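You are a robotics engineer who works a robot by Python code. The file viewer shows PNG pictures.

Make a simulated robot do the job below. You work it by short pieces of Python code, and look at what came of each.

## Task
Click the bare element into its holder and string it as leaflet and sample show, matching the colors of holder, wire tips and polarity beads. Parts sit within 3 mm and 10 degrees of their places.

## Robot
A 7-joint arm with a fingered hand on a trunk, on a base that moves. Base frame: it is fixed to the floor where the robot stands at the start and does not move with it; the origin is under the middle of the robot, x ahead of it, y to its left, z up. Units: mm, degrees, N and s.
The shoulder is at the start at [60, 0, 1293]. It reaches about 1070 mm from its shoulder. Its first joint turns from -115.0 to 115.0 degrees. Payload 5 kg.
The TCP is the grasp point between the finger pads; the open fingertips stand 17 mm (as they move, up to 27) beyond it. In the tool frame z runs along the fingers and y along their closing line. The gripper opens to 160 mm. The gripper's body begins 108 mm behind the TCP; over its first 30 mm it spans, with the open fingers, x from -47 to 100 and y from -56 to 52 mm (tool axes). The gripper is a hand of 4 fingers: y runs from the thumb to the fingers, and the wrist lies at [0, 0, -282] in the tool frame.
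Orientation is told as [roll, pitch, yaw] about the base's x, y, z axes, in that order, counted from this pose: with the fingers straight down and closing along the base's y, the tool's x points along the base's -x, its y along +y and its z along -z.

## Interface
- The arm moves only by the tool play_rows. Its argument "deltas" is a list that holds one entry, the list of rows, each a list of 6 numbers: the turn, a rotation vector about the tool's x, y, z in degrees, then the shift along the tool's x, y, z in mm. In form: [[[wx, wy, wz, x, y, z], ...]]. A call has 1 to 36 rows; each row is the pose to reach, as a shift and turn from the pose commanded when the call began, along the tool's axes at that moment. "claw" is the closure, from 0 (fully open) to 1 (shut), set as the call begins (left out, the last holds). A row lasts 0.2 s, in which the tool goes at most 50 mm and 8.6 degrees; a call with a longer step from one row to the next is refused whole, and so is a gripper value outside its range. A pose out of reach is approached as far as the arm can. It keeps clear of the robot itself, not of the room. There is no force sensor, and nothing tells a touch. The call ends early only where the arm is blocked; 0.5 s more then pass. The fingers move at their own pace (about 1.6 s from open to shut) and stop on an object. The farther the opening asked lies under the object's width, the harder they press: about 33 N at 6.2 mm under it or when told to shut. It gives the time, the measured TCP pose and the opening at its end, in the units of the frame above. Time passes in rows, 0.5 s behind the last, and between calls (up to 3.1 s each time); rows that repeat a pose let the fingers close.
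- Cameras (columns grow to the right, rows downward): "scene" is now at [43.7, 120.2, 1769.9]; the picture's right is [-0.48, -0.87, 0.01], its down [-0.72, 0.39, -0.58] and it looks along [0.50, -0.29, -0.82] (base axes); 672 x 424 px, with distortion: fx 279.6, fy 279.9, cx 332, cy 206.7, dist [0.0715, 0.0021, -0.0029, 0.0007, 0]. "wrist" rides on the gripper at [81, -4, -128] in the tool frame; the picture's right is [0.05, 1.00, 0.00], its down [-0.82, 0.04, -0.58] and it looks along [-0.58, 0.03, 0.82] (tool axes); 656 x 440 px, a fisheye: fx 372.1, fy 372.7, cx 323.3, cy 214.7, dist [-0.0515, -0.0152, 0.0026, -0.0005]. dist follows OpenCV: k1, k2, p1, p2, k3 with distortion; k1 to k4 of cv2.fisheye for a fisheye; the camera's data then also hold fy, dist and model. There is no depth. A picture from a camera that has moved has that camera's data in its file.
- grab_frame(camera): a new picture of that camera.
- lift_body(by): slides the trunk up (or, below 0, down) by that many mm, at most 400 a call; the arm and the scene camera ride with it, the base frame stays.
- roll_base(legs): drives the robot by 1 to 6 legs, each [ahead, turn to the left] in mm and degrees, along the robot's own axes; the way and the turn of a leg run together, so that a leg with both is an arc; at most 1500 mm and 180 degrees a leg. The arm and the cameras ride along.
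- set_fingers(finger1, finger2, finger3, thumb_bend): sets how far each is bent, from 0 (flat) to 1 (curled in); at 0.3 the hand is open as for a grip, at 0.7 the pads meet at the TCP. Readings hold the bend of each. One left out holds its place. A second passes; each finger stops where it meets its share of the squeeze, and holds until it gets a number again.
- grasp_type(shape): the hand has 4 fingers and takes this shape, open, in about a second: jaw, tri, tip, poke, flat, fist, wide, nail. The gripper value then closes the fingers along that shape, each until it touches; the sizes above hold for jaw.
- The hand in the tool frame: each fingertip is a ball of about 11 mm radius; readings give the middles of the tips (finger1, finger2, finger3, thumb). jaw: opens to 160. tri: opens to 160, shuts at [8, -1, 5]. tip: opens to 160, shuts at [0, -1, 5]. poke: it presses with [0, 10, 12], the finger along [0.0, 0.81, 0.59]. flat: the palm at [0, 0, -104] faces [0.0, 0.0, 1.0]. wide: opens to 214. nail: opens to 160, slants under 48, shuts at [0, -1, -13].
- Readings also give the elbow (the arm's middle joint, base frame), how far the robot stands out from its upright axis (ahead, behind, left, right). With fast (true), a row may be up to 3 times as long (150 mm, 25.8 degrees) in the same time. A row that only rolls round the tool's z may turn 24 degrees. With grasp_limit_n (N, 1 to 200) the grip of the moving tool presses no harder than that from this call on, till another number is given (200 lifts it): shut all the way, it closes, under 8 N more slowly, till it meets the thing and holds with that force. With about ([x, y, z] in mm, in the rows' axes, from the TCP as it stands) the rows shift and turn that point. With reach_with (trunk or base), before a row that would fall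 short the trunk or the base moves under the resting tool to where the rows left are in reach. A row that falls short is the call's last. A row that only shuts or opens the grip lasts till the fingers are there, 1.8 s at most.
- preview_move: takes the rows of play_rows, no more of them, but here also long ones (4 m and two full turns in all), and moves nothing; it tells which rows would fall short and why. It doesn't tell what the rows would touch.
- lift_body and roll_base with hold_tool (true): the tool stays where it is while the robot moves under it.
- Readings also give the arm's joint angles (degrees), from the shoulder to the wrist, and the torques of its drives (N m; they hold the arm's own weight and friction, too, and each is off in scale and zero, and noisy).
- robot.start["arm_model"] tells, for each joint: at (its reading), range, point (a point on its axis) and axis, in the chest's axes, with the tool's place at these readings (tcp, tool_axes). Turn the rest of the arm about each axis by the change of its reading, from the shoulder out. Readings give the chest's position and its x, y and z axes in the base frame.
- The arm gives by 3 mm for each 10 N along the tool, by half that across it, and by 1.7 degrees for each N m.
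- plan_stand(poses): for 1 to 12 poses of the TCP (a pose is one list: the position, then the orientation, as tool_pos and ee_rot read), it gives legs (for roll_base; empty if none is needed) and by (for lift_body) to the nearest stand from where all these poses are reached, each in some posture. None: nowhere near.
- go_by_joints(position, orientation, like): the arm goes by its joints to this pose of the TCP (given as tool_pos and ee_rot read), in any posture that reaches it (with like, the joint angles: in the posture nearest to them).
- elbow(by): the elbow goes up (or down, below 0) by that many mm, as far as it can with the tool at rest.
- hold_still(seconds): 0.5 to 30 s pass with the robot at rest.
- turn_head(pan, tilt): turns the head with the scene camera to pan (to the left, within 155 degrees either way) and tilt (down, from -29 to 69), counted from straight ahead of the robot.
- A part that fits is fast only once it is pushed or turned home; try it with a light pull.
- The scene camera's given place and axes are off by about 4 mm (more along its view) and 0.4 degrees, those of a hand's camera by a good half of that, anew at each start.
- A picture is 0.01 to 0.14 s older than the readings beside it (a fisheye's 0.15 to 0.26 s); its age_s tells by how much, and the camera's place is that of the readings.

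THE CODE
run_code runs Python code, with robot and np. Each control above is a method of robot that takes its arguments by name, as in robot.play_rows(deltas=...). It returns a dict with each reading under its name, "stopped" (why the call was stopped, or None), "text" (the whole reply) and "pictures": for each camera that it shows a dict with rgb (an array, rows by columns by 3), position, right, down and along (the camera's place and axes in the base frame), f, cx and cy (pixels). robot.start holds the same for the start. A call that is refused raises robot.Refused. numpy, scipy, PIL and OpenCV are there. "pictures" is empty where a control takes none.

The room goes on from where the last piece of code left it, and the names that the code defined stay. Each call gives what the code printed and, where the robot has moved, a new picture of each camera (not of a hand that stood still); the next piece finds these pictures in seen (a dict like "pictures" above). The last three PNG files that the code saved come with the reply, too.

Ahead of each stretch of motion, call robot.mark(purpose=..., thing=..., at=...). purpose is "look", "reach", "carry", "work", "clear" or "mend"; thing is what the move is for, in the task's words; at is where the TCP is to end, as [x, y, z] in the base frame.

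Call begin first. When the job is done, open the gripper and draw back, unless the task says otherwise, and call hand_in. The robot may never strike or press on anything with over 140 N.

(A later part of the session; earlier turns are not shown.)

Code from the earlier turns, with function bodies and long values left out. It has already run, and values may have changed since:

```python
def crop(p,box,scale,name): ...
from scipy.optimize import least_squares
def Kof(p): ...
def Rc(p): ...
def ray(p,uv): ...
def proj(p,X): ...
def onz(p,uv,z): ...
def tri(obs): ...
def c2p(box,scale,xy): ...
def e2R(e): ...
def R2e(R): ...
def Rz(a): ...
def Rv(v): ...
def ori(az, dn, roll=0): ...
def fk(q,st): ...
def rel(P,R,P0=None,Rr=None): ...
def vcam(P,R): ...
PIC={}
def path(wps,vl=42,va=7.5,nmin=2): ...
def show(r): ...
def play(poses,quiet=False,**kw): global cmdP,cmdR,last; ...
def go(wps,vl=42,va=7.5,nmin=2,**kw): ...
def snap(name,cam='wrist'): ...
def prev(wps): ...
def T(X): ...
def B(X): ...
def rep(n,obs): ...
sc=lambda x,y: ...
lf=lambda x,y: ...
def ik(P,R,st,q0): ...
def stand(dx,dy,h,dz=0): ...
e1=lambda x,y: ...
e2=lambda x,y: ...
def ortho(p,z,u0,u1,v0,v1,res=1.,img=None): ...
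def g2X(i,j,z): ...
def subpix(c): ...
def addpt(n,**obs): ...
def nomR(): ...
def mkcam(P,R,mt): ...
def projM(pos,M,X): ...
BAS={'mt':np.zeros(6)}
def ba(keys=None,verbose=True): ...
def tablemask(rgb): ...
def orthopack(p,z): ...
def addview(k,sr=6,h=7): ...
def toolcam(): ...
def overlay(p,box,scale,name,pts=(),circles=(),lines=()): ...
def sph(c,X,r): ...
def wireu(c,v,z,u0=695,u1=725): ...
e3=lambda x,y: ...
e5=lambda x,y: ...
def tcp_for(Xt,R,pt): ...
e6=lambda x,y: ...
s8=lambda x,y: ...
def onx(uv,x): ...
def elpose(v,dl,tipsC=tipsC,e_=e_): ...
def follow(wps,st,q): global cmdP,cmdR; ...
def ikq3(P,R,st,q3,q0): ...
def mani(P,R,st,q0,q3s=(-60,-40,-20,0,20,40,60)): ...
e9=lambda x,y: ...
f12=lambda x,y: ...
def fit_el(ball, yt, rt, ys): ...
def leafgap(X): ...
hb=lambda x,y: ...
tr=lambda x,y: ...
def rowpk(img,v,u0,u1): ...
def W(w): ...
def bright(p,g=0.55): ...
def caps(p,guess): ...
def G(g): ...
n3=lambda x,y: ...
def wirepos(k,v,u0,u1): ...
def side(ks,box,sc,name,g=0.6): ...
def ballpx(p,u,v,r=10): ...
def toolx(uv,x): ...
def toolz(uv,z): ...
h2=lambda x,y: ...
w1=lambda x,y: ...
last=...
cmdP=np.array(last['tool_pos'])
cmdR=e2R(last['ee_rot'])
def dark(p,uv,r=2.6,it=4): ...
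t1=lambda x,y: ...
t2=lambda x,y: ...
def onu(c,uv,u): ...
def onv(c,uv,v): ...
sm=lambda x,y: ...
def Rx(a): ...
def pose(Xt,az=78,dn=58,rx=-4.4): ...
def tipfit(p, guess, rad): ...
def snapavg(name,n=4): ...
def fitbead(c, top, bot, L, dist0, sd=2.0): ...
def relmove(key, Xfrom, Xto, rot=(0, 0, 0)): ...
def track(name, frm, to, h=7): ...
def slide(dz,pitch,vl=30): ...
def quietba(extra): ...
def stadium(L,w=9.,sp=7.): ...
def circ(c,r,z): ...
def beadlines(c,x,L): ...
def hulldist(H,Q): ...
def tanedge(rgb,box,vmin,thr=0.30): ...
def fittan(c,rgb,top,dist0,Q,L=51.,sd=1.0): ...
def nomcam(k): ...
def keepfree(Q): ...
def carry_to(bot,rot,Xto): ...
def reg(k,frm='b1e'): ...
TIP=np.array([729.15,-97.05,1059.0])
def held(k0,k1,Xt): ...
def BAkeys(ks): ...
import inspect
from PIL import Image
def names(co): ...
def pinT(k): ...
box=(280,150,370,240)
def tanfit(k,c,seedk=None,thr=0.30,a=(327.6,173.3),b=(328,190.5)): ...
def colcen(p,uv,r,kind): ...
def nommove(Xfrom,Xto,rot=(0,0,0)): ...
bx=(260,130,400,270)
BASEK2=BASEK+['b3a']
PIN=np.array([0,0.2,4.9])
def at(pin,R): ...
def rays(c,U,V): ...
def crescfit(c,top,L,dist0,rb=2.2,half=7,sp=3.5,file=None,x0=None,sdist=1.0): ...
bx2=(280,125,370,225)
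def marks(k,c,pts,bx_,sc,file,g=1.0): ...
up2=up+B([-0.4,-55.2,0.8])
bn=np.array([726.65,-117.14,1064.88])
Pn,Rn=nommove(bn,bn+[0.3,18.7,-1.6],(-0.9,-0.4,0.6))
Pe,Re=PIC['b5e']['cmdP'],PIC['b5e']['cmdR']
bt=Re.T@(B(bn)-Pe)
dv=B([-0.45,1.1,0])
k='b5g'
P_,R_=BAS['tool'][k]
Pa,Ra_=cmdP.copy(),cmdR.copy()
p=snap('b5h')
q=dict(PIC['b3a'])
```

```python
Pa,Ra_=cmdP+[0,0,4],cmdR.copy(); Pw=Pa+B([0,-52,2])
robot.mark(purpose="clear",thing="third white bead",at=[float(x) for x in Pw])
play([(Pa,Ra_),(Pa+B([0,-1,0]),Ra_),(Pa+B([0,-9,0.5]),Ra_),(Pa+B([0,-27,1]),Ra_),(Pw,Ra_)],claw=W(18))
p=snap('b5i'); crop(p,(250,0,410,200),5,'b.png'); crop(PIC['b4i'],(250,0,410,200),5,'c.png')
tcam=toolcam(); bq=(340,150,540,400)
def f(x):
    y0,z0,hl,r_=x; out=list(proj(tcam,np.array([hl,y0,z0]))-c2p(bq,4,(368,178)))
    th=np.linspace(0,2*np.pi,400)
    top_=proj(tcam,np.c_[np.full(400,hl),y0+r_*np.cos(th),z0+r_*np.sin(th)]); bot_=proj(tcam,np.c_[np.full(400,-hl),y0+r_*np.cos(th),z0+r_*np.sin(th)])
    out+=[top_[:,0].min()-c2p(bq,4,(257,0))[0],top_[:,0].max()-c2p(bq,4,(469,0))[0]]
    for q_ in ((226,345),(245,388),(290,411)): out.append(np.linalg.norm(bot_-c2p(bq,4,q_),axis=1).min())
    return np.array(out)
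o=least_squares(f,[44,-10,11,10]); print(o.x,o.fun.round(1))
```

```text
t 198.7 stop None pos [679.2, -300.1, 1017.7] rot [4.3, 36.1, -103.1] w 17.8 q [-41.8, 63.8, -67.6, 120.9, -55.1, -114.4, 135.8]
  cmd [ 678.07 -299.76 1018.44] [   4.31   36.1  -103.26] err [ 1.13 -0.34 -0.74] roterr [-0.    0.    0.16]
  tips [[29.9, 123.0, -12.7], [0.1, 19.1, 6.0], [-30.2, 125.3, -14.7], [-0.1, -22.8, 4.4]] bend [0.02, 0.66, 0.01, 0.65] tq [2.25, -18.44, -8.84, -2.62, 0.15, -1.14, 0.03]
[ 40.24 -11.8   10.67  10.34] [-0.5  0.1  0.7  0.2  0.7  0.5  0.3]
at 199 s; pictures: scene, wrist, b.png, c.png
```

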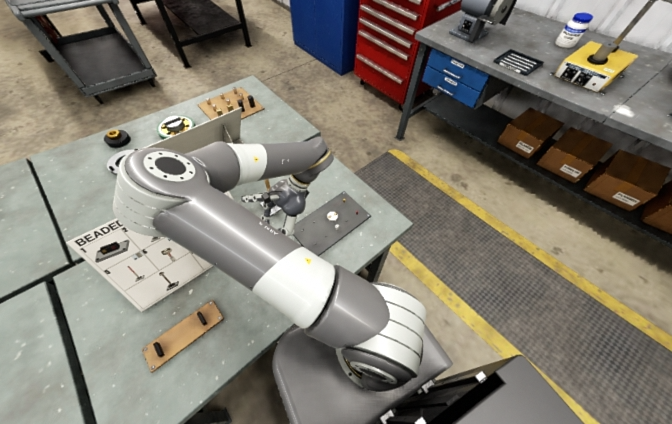

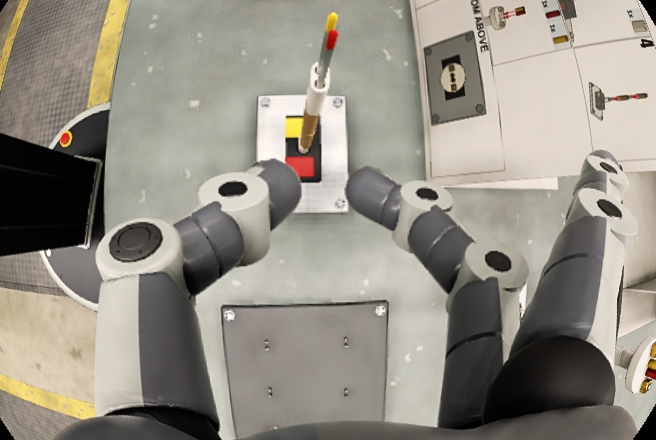

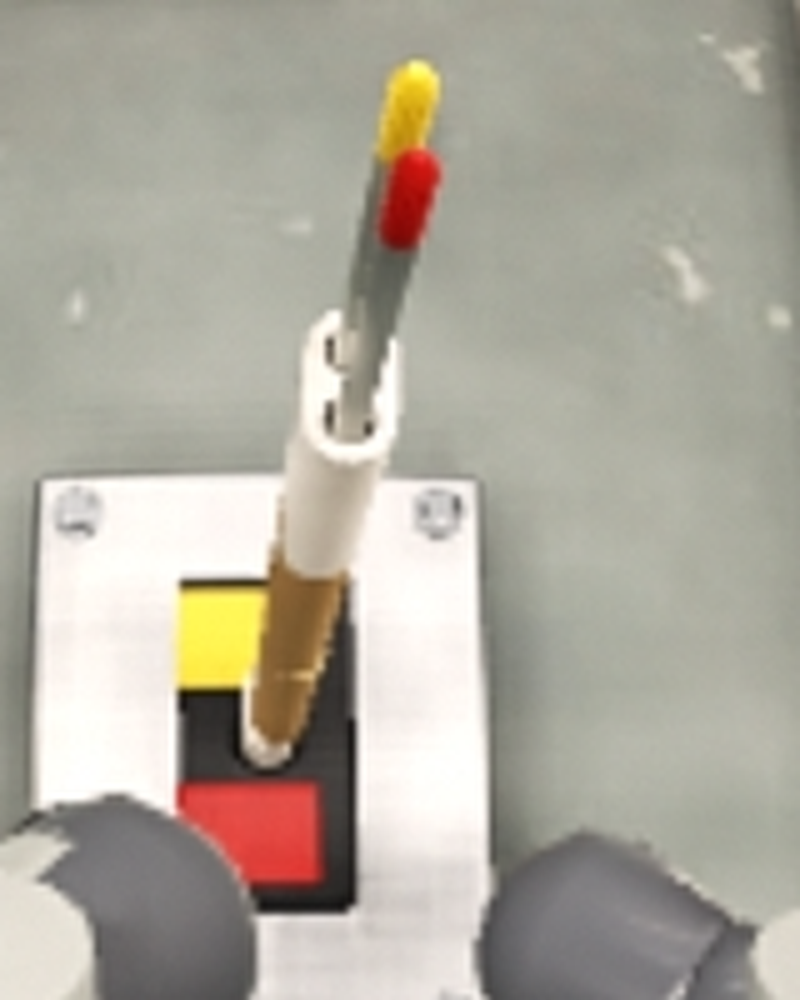

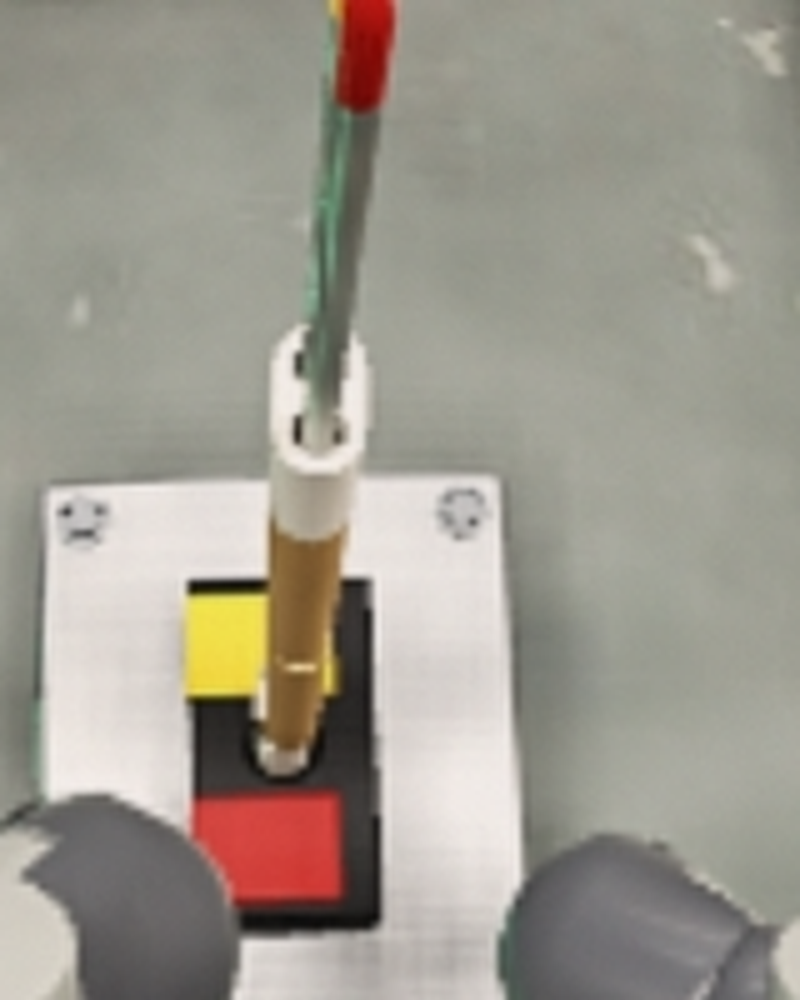

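```python
k='b5i'; print(reg(k)); c=BAS['cam'][k]; bq=(250,0,410,200)
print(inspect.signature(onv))
for nm,uv,v_ in (('ytop',(417,62),-93.6+1.5),('rtop',(420,149),-100.6+1.5),('white top near',(348,462),-97.1-8),('white bottom near',(315,575),-97.1-8),('tan joint',(295,676),-97.1-8),('tan bottom',(273,742),-97.1-8)):
    print(nm,T(onv(c,c2p(bq,5,uv),v_)))
# disc geometry from the earlier views
k='b5a'; addview(k); bq=(340,150,540,400)
addpt('w3a',b5a=dark(PIC[k],(324,312),r=4)); addpt('w3b',b5a=dark(PIC[k],(324,326),r=4)); addpt('da',b5a=c2p(bq,4,(358,771))); addpt('db',b5a=c2p(bq,4,(349,820)))
addpt('scrA',b5a=c2p(bq,4,(408,702)),b3a=c2p((150,90,330,380),4,(461,894)),b4a=c2p((280,260,440,430),5,(636,677))); addpt('scrB',b5a=c2p(bq,4,(352,924)),b3a=c2p((150,90,330,380),4,(431,1086)))
print([track(n,'b1e',k) for n in ['tsFL','tsNL']])
BASEK3=BASEK2+['b4a','b5a']; ba(BASEK3,verbose=False)
for n in ['w3a','w3b','da','db','scrA','scrB','red']: print(n,T(BAS['X'][n]))
print(pinT('b5a'),T(up2))
```

```text
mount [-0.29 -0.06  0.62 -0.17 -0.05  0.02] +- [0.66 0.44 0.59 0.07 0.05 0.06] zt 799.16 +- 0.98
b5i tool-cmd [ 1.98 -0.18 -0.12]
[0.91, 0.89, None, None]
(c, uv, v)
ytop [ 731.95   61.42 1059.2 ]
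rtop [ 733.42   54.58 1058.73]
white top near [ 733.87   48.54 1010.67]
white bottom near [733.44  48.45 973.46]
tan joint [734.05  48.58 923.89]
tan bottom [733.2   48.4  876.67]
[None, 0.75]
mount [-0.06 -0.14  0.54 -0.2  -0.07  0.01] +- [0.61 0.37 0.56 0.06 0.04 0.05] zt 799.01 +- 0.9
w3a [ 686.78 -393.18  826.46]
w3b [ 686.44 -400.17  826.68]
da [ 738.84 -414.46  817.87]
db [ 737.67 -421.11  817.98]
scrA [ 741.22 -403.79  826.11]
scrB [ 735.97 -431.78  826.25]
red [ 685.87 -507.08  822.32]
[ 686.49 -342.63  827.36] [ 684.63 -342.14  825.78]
at 199 s; pictures: none, as the robot has not moved
```

```python
def stad(z,u=728.7,v=-97.0,a=3.5,r=4.5,n=14):
    th=np.linspace(0,np.pi,n); return np.r_[np.c_[u+r*np.cos(th),v+a+r*np.sin(th),np.full(n,z)],np.c_[u-r*np.cos(th),v-a-r*np.sin(th),np.full(n,z)]]
k='b5i'; quietba([k]); c=BAS['cam'][k]
pts=[(X,(0,160,0)) for X in stad(1006.6)]+[(X,(0,0,255)) for z in (965.6,914.3,863,842.5) for X in stad(z)[14:]]+[((728.8,-93.5,1057.5),(0,0,0)),((728.6,-100.5,1057.5),(0,0,0))]
marks(k,c,pts,(285,5,355,165),7,'a.png',g=1.3)
k='b4i'; print(reg(k)); c=BAS['cam'][k]
pts=[(X,(0,160,0)) for X in stad(986.1)]+[(X,(0,0,255)) for z in (965.6,914.3,863,842.5) for X in stad(z)[14:]]
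marks(k,c,pts,(275,5,345,165),7,'b.png',g=1.3)
```

```text
mount [-0.31 -0.04  0.62 -0.16 -0.05  0.03] +- [0.66 0.44 0.59 0.07 0.05 0.06] zt 799.17 +- 0.98
b5i tool-cmd [ 1.99 -0.18 -0.12]
mount [-0.22  0.02  0.54 -0.16 -0.05  0.02] +- [0.66 0.44 0.58 0.07 0.05 0.05] zt 799.31 +- 0.99
b4i tool-cmd [ 2.41 -0.29  2.03]
[0.9, 0.92, None, None]
at 199 s; pictures: a.png, b.png
```

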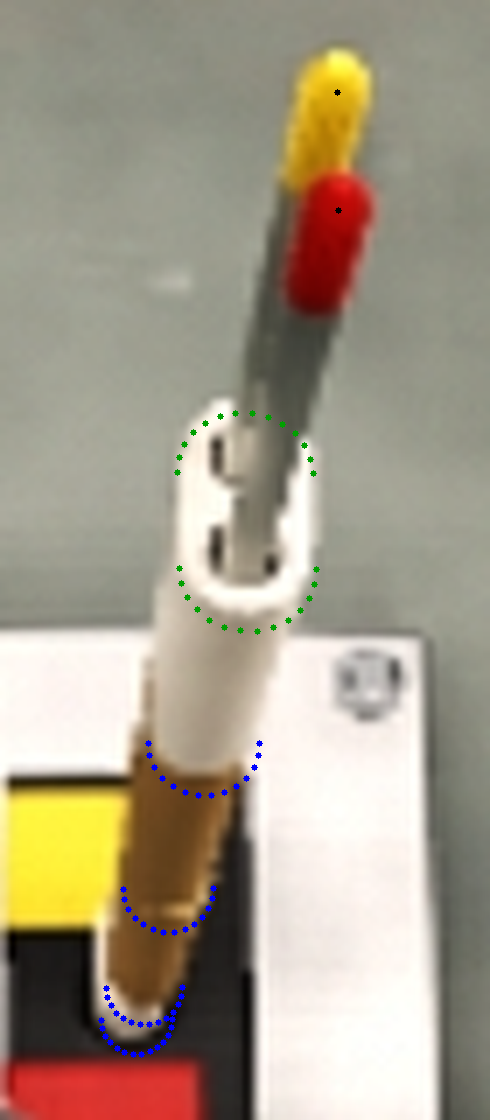

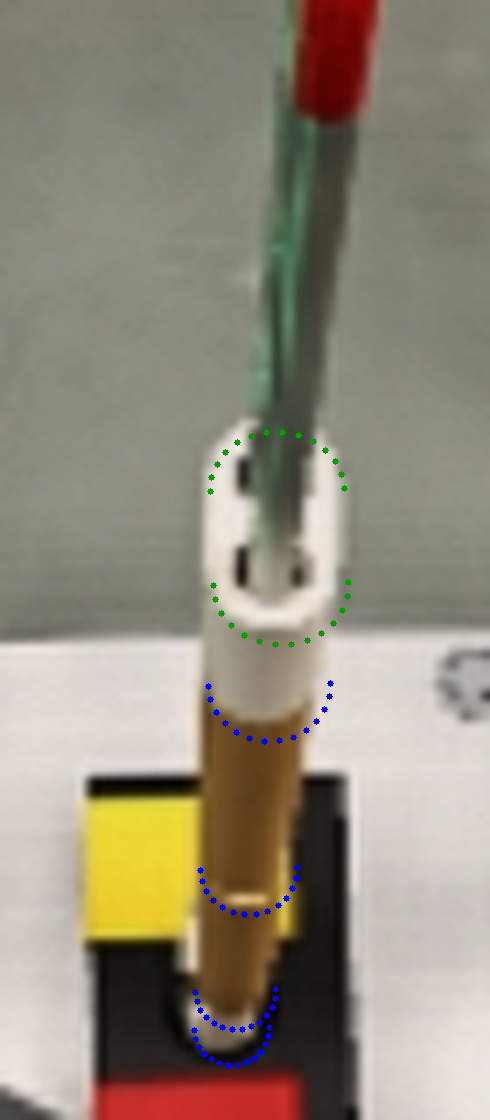

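```python
def cylpts(y0,z0,hl,r_,x0=0):
    th=np.linspace(0,2*np.pi,60); return np.vstack([np.c_[np.full(60,x0+x_),y0+r_*np.cos(th),z0+r_*np.sin(th)] for x_ in np.linspace(-hl,hl,9)])
def discgap(X):
    d1=np.hypot(np.maximum(np.hypot(X[:,0]-738.3,X[:,1]+417.8)-21,0),np.maximum(X[:,2]-818,0))
    d2=[np.hypot(np.maximum(np.hypot(X[:,0]-a,X[:,1]-b)-5.5,0),np.maximum(X[:,2]-824.5,0)) for a,b in ((741.2,-403.8),(736,-431.8))]
    d3=[np.hypot(np.maximum(np.hypot(X[:,0]-a,X[:,1]-b)-2.5,0),np.maximum(X[:,2]-826.5,0)) for a,b in ((741.2,-403.8),(736,-431.8))]
    return d1.min().round(1),np.min(d2+d3).round(1)
for dn,ro in ((53,0),(48,0),(46,-1.5),(42,-2.5)):
    R_=Rv(B([0,ro,0]))@ori(78,dn)@Rx(-4.4); zz=805.3+18*np.sin(np.radians(dn))+7*np.cos(np.radians(dn))+1.3
    for nm,y0,z0,z_ in (('open18',38.5,-11.8,zz+1.5),('shut',32.5,-12.5,zz)):
        P_=B([686.6,-396.7,z_])-R_@PIN; X=T(P_+cylpts(y0,z0,10.7,10.4)@R_.T)
        print(dn,nm,round(z_,1),discgap(X),'f3',T(P_+R_@np.array([-30.3,112.5,-5.8])).round(0))
```

```text
53 open18 826.7 (np.float64(9.6), np.float64(9.8)) f3 [ 798. -433.  824.]
53 shut 825.2 (np.float64(8.3), np.float64(13.4)) f3 [ 798. -433.  822.]
48 open18 826.2 (np.float64(7.8), np.float64(8.9)) f3 [ 798. -432.  820.]
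48 shut 824.7 (np.float64(6.5), np.float64(12.8)) f3 [ 798. -432.  819.]
46 open18 825.9 (np.float64(8.1), np.float64(9.2)) f3 [ 798. -432.  822.]
46 shut 824.4 (np.float64(6.6), np.float64(13.1)) f3 [ 798. -432.  820.]
42 open18 825.3 (np.float64(7.1), np.float64(8.9)) f3 [ 798. -431.  821.]
42 shut 823.8 (np.float64(5.6), np.float64(11.9)) f3 [ 798. -431.  819.]
at 199 s; pictures: none, as the robot has not moved
```

```python
Rw=ori(78,52)@Rx(-4.4); up3=up2+B([-0.3,-54.5,-0.6])
robot.mark(purpose="reach",thing="fourth white bead",at=[float(x) for x in at(up3,Rw)[0]])
ps=path([at(up3+B([5,45,62]),Rw),at(up3+B([0,1,22]),Rw)],vl=42)[:-1]+[at(up3+B([0,0,z_]),Rw) for z_ in (17,7,1.5,0)]
play(ps)
p=snapavg('b6a'); crop(p,bx,6,'a.png')
```

```text
t 201.5 stop None pos [588.5, -532.4, 830.3] rot [4.5, 38.2, -102.0] w 17.8 q [-0.8, 90.1, -57.6, 86.2, -50.9, -118.2, 124.5]
  cmd [ 585.72 -533.07  829.02] [   4.4   38.  -102. ] err [2.78 0.67 1.28] roterr [ 0.18 -0.12 -0.06]
  tips [[29.9, 123.0, -12.7], [0.1, 19.1, 6.0], [-30.2, 125.3, -14.7], [-0.1, -22.8, 4.4]] bend [0.02, 0.66, 0.01, 0.65] tq [3.79, -24.12, -9.77, -1.66, -0.17, -1.28, -0.13]
at 202 s; pictures: scene, wrist, a.png
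```

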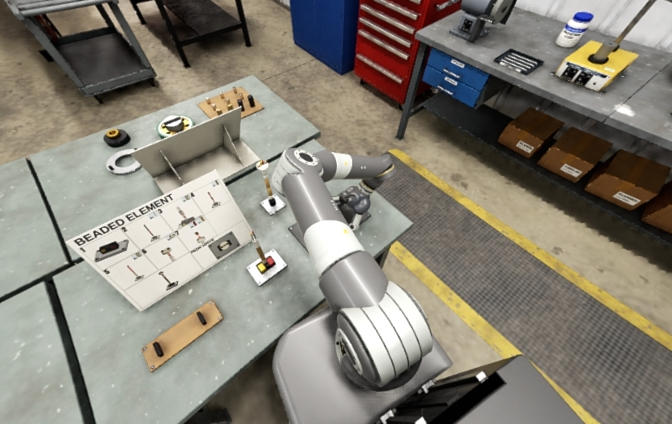

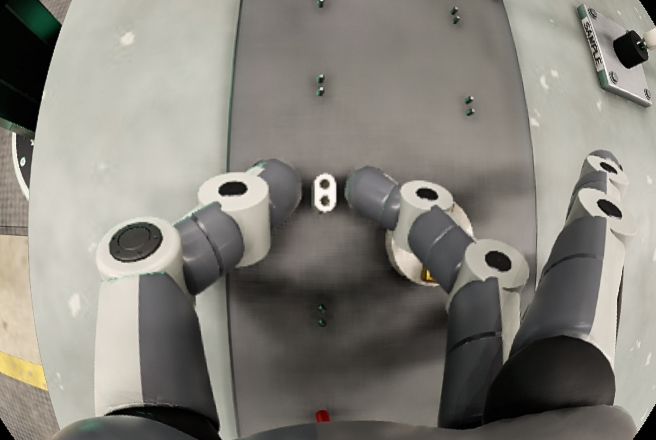

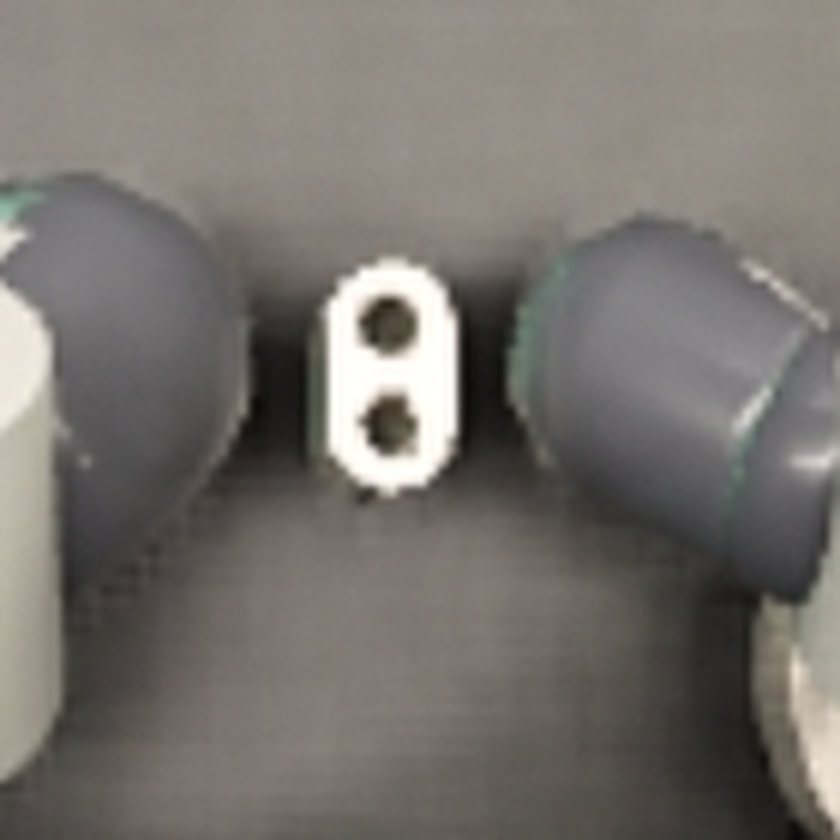

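```python
u3=up3+B([0.4,-0.9,-0.3])
rows=[at(u3,Rw)]*4+[at(u3+[0,0,-2.6],Rw),at(u3+[0,0,-5.0],Rw)]
play(rows,claw=1.0,grasp_limit_n=2.5)
p=snap('b6c'); crop(p,box,9,'a.png')
Pa,Ra_=cmdP.copy(),cmdR.copy()
if 4<last['grip_width']<9:
    robot.mark(purpose="carry",thing="fourth white bead",at=[float(x) for x in B([729,-97,1085])])
    play([(Pa+[0,0,d],Ra_) for d in (6,15,30)])
    p=snap('b6d'); crop(p,box,9,'b.png')
```

```text
t 203.2 stop None pos [587.9, -532.9, 827.5] rot [4.4, 38.2, -102.0] w 6.8 q [-0.4, 90.3, -57.4, 85.6, -51.1, -118.1, 124.6]
  cmd [ 585.93 -534.03  823.72] [   4.4   38.  -102. ] err [1.97 1.13 3.78] roterr [ 0.2  -0.04  0.  ]
  tips [[30.2, 114.3, -7.0], [-0.3, 13.4, 5.8], [-30.3, 115.5, -6.3], [0.4, -15.5, 3.3]] bend [0.11, 0.69, 0.1, 0.68] tq [3.4, -22.45, -8.82, -0.87, 0.07, -0.36, -0.19]
t 204.6 stop None pos [588.3, -532.8, 854.7] rot [4.5, 38.0, -102.0] w 6.4 q [-1.2, 87.2, -58.0, 88.1, -52.7, -119.0, 124.8]
  cmd [ 585.93 -534.03  853.72] [   4.4   38.  -102. ] err [2.37 1.23 0.98] roterr [-0.02 -0.08 -0.06]
  tips [[30.2, 114.3, -7.0], [-0.3, 13.4, 5.8], [-30.4, 113.7, -6.1], [0.4, -16.0, 3.5]] bend [0.12, 0.69, 0.1, 0.68] tq [2.93, -24.34, -9.14, -2.85, -0.06, -1.38, -0.04]
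at 205 s; pictures: scene, wrist, a.png, b.png
```

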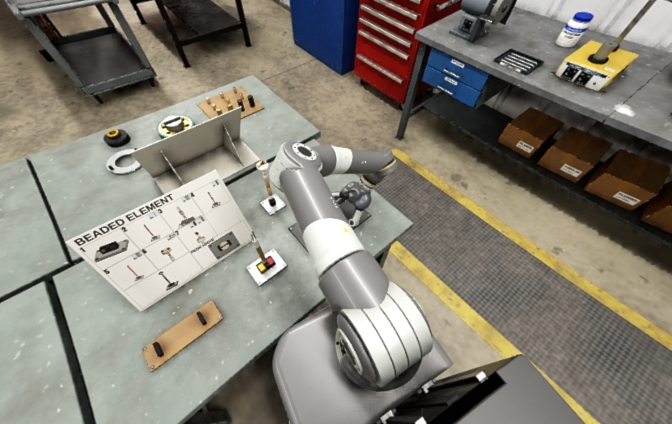

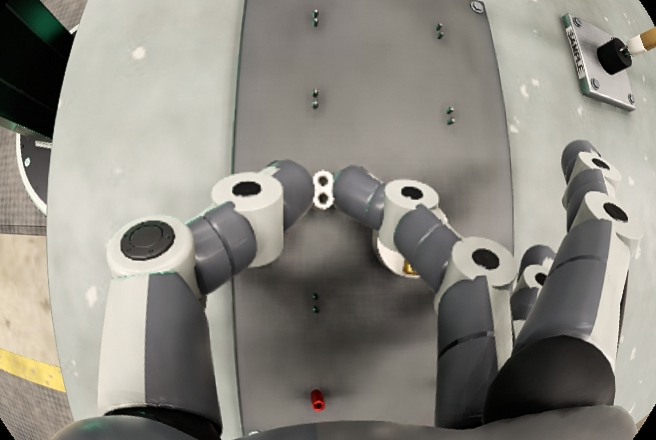

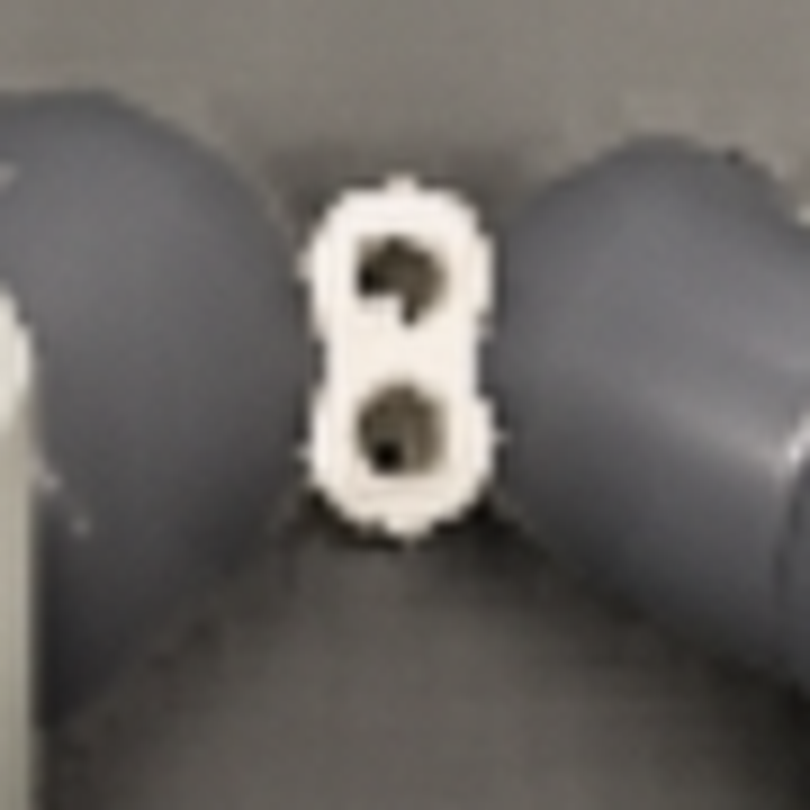

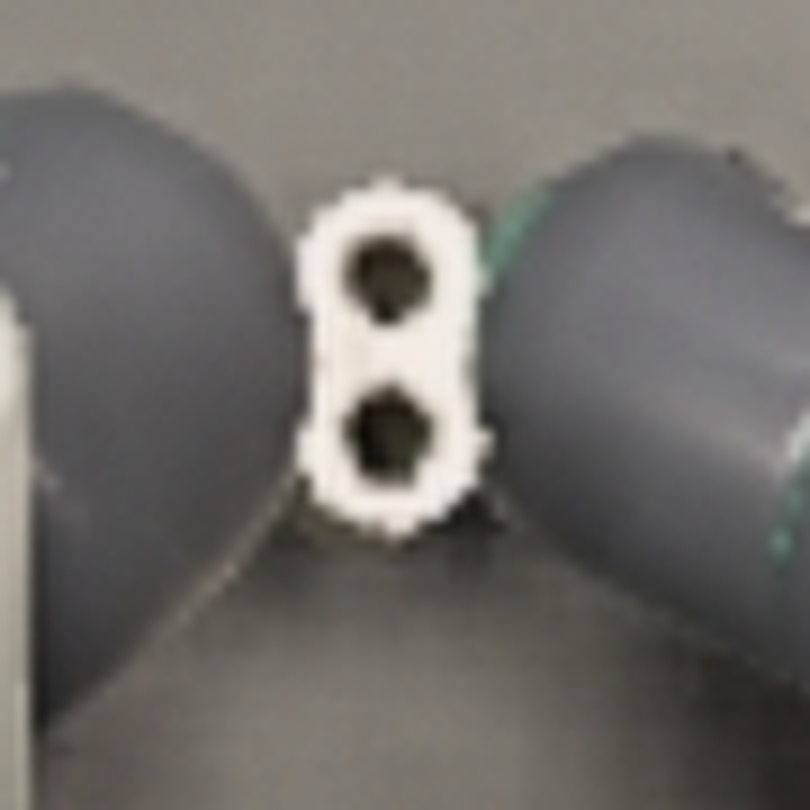

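```python
k='b6d';c=nomcam(k); top=[dark(PIC[k],c2p(box,9,(388,277)),r=6),dark(PIC[k],c2p(box,9,(390,435)),r=6)]; print(top,np.linalg.norm(top[0]-top[1]))
tp=T(c['position']+153*ray(c,np.mean(top,0))); a_,b_=[T(onz(c,t_,tp[2])) for t_ in top]; yaw=np.degrees(np.arctan2(-(a_-b_)[0],(a_-b_)[1])); print(tp,yaw)
Pc,Rc_=carry_to(tp-[0,0,20.5],(0,0.5,-2-yaw),TIP+np.array([-0.3,-20.5,7]))
robot.mark(purpose="carry",thing="fourth white bead",at=[float(x) for x in Pc])
go([(B([714,-210,1040]),Rc_),(Pc,Rc_)],vl=40)
k='b6e'; p=snap(k); crop(p,bx2,9,'a.png'); print(reg(k))
for c in (BAS['cam'][k],nomcam(k)):
    x,bot=crescfit(c,top,20.5,153,file='b.png',sdist=0.03)
    for nm,uv in (('y',(330,245)),('r',(333,360))): uv=colcen(PIC[k],c2p(bx2,9,uv),4,nm); print(nm,(uv+.5-bx2[:2])*9,T(onz(c,uv,1056.0)))
```

```text
[array([322.54, 180.43]), array([322.49, 197.87])] 17.43542732165128
[ 684.49 -397.4   851.18] -0.6137557313728549
t 207.6 stop None pos [687.7, -269.7, 1087.6] rot [3.8, 38.1, -103.7] w 6.7 q [-48.1, 55.3, -73.1, 122.5, -59.7, -116.6, 144.1]
  cmd [ 685.52 -268.84 1087.85] [   3.77   37.99 -103.78] err [ 2.18 -0.86 -0.25] roterr [ 0.1  -0.05  0.06]
  tips [[30.2, 114.3, -7.0], [-0.3, 13.4, 5.8], [-30.4, 113.7, -6.1], [0.4, -16.0, 3.5]] bend [0.12, 0.69, 0.1, 0.68] tq [2.85, -17.76, -7.58, -5.42, 0.24, -1.2, -0.06]
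mount [-0.19 -0.05  0.62 -0.16 -0.04  0.02] +- [0.66 0.44 0.59 0.07 0.05 0.05] zt 799.38 +- 0.99
b6e tool-cmd [ 2.22 -0.9   0.47]
[0.94, 0.91, None, 0.78]
top [ 729.02 -117.8  1085.7 ] rot [ 0.96 -0.47 -2.56] bottom [ 729.2  -117.46 1065.21] par [  2.1    0.74 236.13  43.43 209.23] rms 17.7
y [315.94 230.04] [ 728.38  -94.47 1056.  ]
r [319.9  338.94] [ 728.43 -100.65 1056.  ]
top [ 726.67 -117.39 1085.22] rot [ 0.79 -0.48 -2.63] bottom [ 726.85 -117.12 1064.72] par [  2.1    0.74 236.13  43.43 209.23] rms 17.7
y [315.94 230.04] [ 726.02  -94.27 1056.  ]
r [319.9  338.94] [ 726.06 -100.42 1056.  ]
at 208 s; pictures: scene, wrist, a.png, b.png
```

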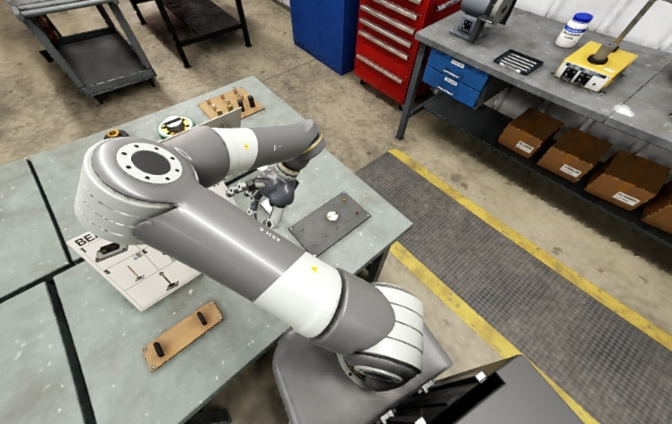

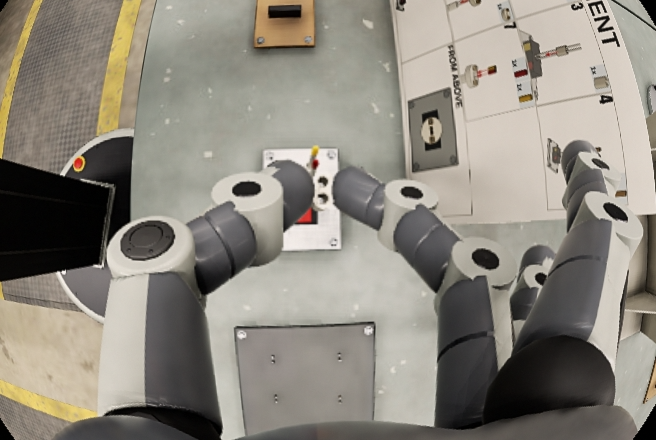

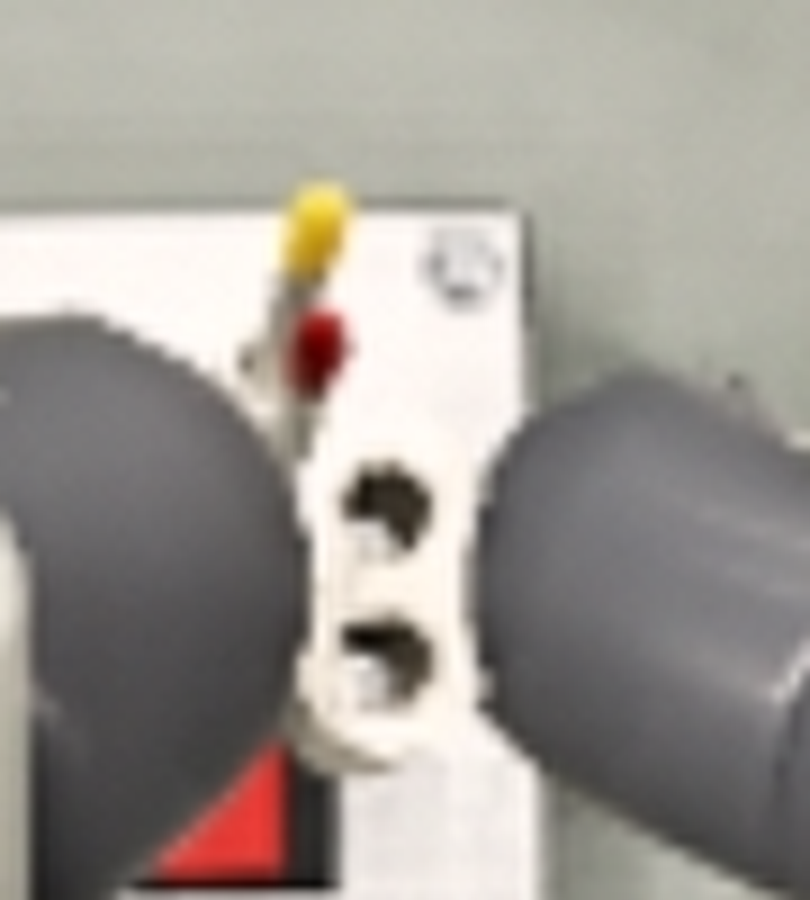

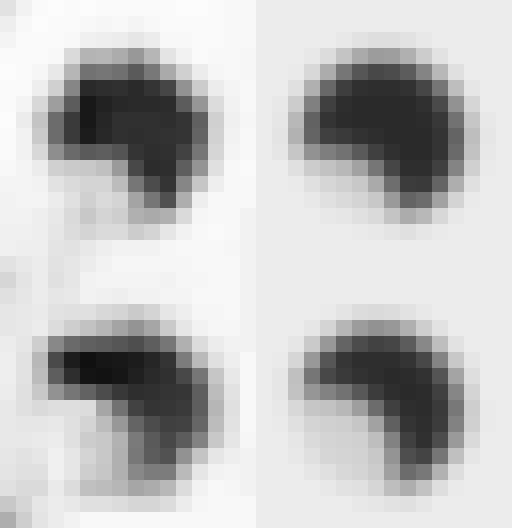

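```python
bn=np.array([726.85,-117.12,1064.72])
Pn,Rn=nommove(bn,bn+[-0.5,19.7,-1.6],(-0.8,0.4,0.9))
robot.mark(purpose="carry",thing="fourth white bead",at=[float(x) for x in Pn])
go([(Pn,Rn)],vl=9)
k='b6f'; p=snap(k); print(reg(k))
marks(k,BAS['cam'][k],[((728.8,-93.7,1057.5),(0,200,0)),((728.6,-100.7,1057.5),(0,0,255))],(295,160,355,230),13,'a.png',g=0.8)
Pe,Re=PIC['b6e']['cmdP'],PIC['b6e']['cmdR']; bt=Re.T@(B(bn)-Pe); P_,R_=BAS['tool'][k]; print('bottom',T(P_+R_@bt))
```

```text
t 209.1 stop None pos [690.4, -248.5, 1087.5] rot [3.4, 37.2, -103.4] w 6.7 q [-51.9, 54.9, -73.8, 123.6, -60.3, -114.4, 144.8]
  cmd [ 689.4  -249.2  1086.29] [   3.29   37.18 -103.17] err [1.   0.7  1.21] roterr [-0.   -0.09 -0.3 ]
  tips [[30.2, 114.3, -7.0], [-0.3, 13.4, 5.8], [-30.4, 113.7, -6.1], [0.4, -16.0, 3.5]] bend [0.12, 0.69, 0.1, 0.68] tq [3.49, -16.82, -7.25, -5.47, 0.46, -1.09, -0.13]
mount [-0.24 -0.03  0.63 -0.16 -0.05  0.02] +- [0.66 0.44 0.59 0.07 0.05 0.05] zt 799.28 +- 0.97
b6f tool-cmd [1.54 0.49 1.59]
[0.95, 0.78, 0.82, 0.77]
bottom [ 727.8   -96.63 1064.71]
at 209 s; pictures: scene, wrist, a.png
```

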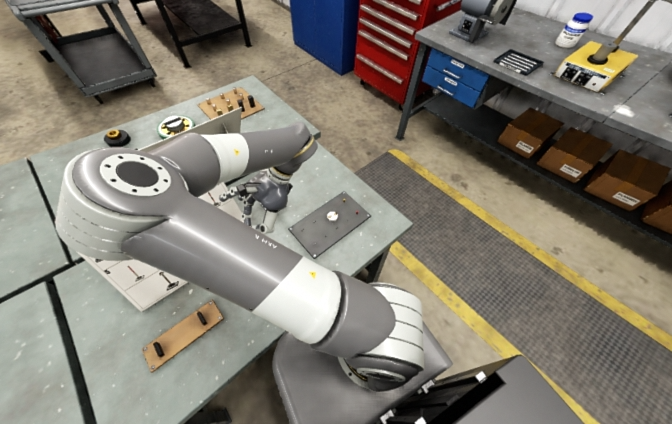

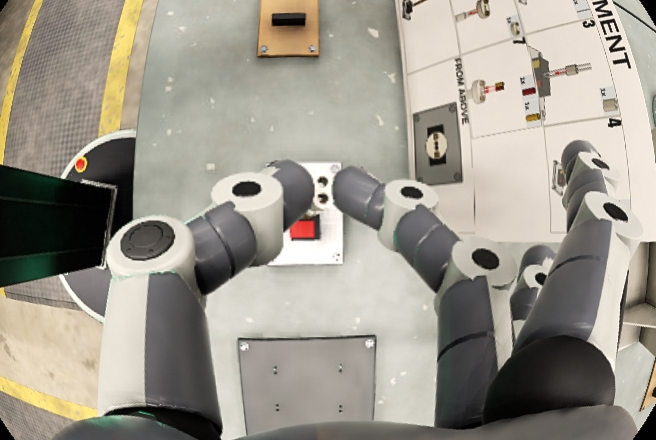

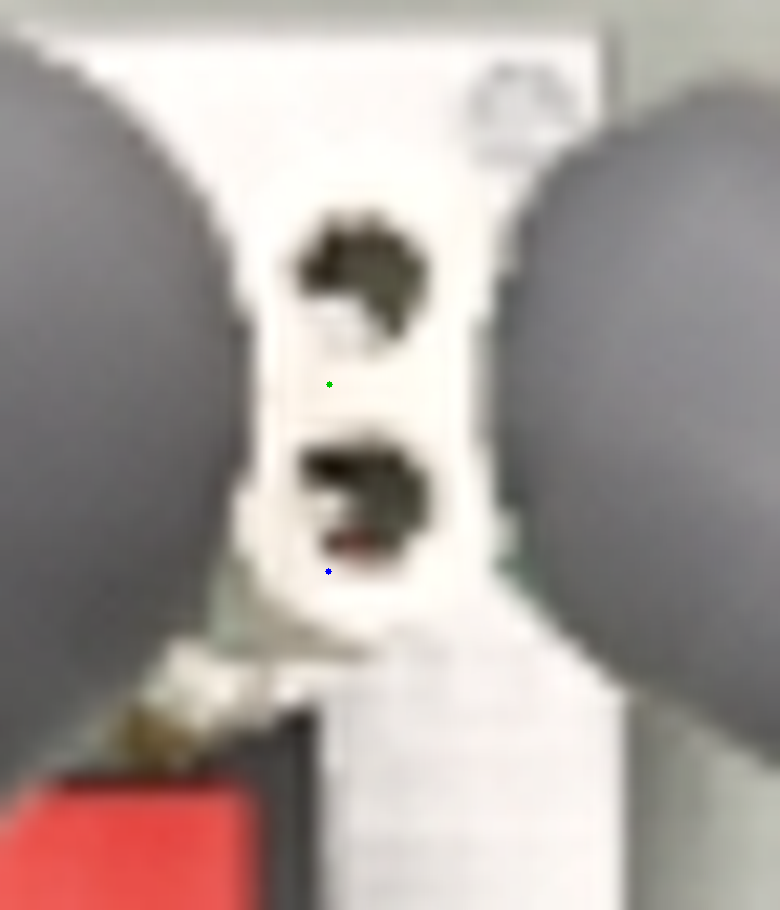

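```python
Pa,Ra_=cmdP.copy(),cmdR.copy(); dv=B([0.7,-1.0,0])
robot.mark(purpose="work",thing="fourth white bead",at=[float(x) for x in Pa+dv+[0,0,-15]])
play([(Pa+dv+[0,0,-d],Ra_) for d in (1.5,4,7,11,15)])
k='b6g'; p=snap(k); crop(p,(295,160,355,230),13,'a.png'); print(reg(k)); P_,R_=BAS['tool'][k]; print('bottom',T(P_+R_@bt))
```

```text
t 210.9 stop None pos [690.6, -248.5, 1071.2] rot [3.4, 37.2, -103.4] w 6.7 q [-50.9, 57.1, -72.2, 123.5, -58.3, -114.5, 143.5]
  cmd [ 689.88 -250.32 1071.29] [   3.29   37.18 -103.17] err [ 0.72  1.82 -0.09] roterr [-0.   -0.09 -0.3 ]
  tips [[30.2, 114.3, -7.0], [-0.3, 13.4, 5.8], [-30.4, 113.7, -6.1], [0.4, -16.0, 3.5]] bend [0.12, 0.69, 0.1, 0.68] tq [2.67, -18.0, -8.02, -4.67, 0.18, -1.24, -0.16]
mount [-0.32 -0.04  0.61 -0.16 -0.05  0.03] +- [0.66 0.44 0.59 0.07 0.05 0.05] zt 799.1 +- 0.97
b6g tool-cmd [1.53 0.6  0.61]
[0.97, 0.97, 0.71, 0.86]
bottom [ 728.47  -97.51 1048.73]
at 211 s; pictures: scene, wrist, a.png
```

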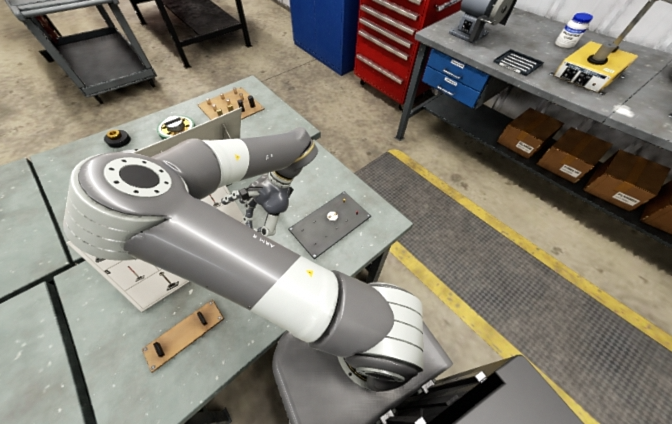

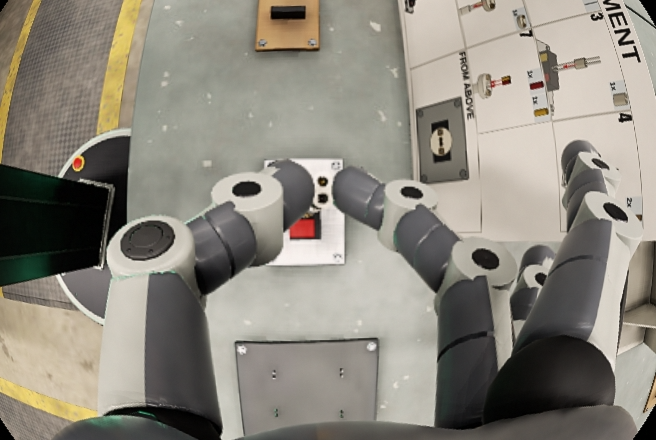

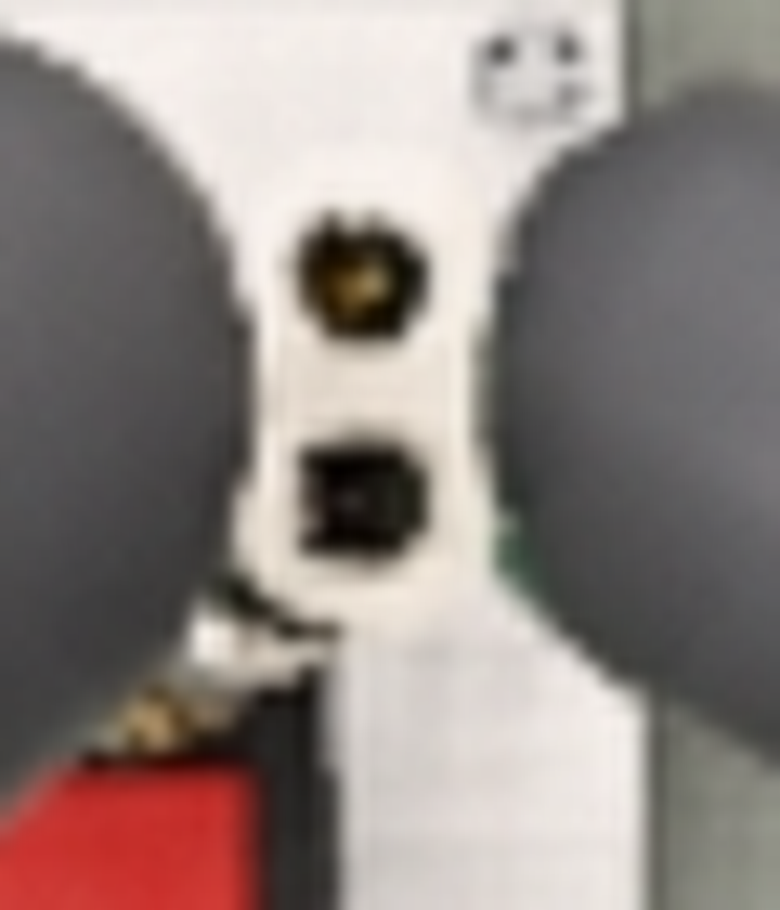

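```python
Pa,Ra_=cmdP.copy(),cmdR.copy()
robot.mark(purpose="work",thing="fourth white bead",at=[float(x) for x in Pa+[0,0,-33]])
play([(Pa+[0,0,-d],Ra_) for d in (6,16,27,33)])
p=snap('b6h'); crop(p,(250,100,410,260),5,'a.png')
Pa,Ra_=cmdP.copy(),cmdR.copy(); Pw=Pa+B([0,-55,2])
robot.mark(purpose="clear",thing="fourth white bead",at=[float(x) for x in Pw])
play([(Pa,Ra_),(Pa+B([0,-1,0]),Ra_),(Pa+B([0,-9,0.5]),Ra_),(Pa+B([0,-28,1]),Ra_),(Pw,Ra_)],claw=W(24))
p=snap('b6i'); crop(p,(250,0,410,200),5,'b.png')
```

```text
t 212.2 stop None pos [691.1, -249.3, 1039.2] rot [3.4, 37.2, -103.4] w 6.7 q [-49.1, 60.3, -69.0, 123.3, -55.6, -113.5, 140.8]
  cmd [ 689.88 -250.32 1038.29] [   3.29   37.18 -103.17] err [1.22 1.02 0.91] roterr [-0.   -0.09 -0.3 ]
  tips [[30.2, 114.3, -7.0], [-0.3, 13.4, 5.8], [-30.4, 113.7, -6.1], [0.4, -16.0, 3.5]] bend [0.12, 0.69, 0.1, 0.68] tq [2.11, -16.54, -9.35, -3.83, 0.44, -1.07, -0.21]
t 214.6 stop None pos [679.3, -304.3, 1040.5] rot [3.4, 37.2, -103.4] w 23.6 q [-41.0, 61.5, -68.9, 119.8, -57.3, -116.8, 138.7]
  cmd [ 678.44 -304.12 1040.29] [   3.29   37.18 -103.17] err [ 0.86 -0.18  0.21] roterr [-0.   -0.09 -0.3 ]
  tips [[30.1, 124.9, -14.4], [-0.3, 22.2, 6.4], [-29.7, 123.2, -15.1], [0.3, -25.2, 4.0]] bend [0.01, 0.64, 0.02, 0.64] tq [2.33, -18.59, -8.86, -4.03, 0.07, -1.16, -0.02]
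at 215 s; pictures: scene, wrist, a.png, b.png
```

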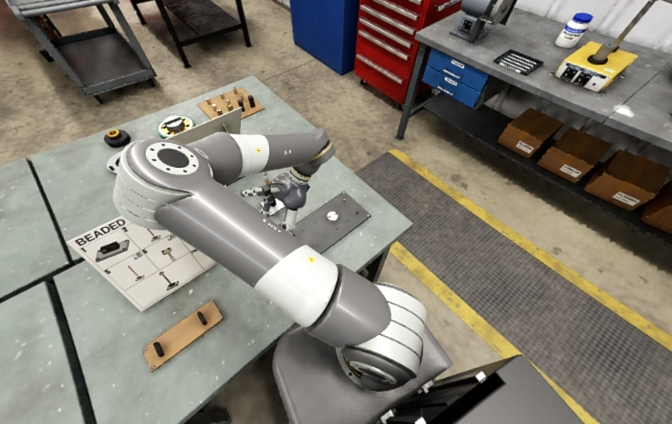

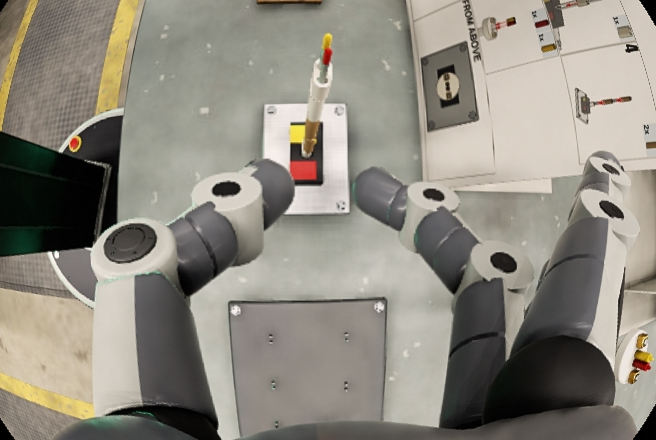

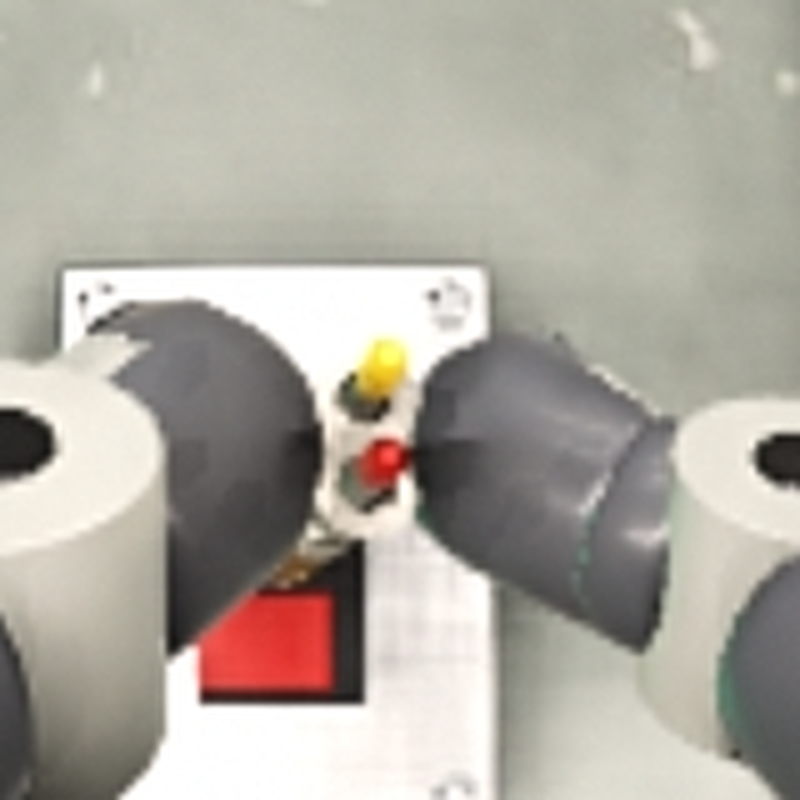

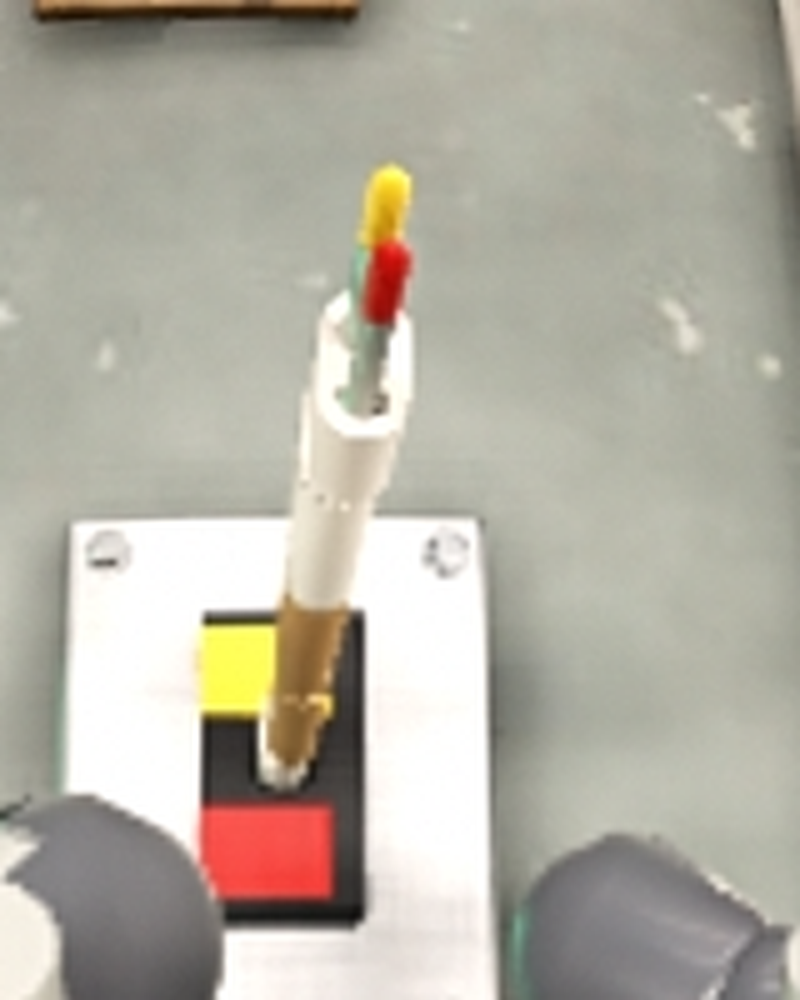

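```python
Image.fromarray(PIC['sample']['rgb']).resize((1312,880),Image.BICUBIC).save('a.png')
Image.fromarray(PIC['leaf']['rgb']).resize((1312,880),Image.BICUBIC).save('b.png')
q=dict(PIC['n1']); q['rgb']=(255*(q['rgb']/255.)**0.6).astype(np.uint8); crop(q,(240,160,410,270),7,'c.png')
```

```text
at 215 s; pictures: a.png, b.png, c.png
```

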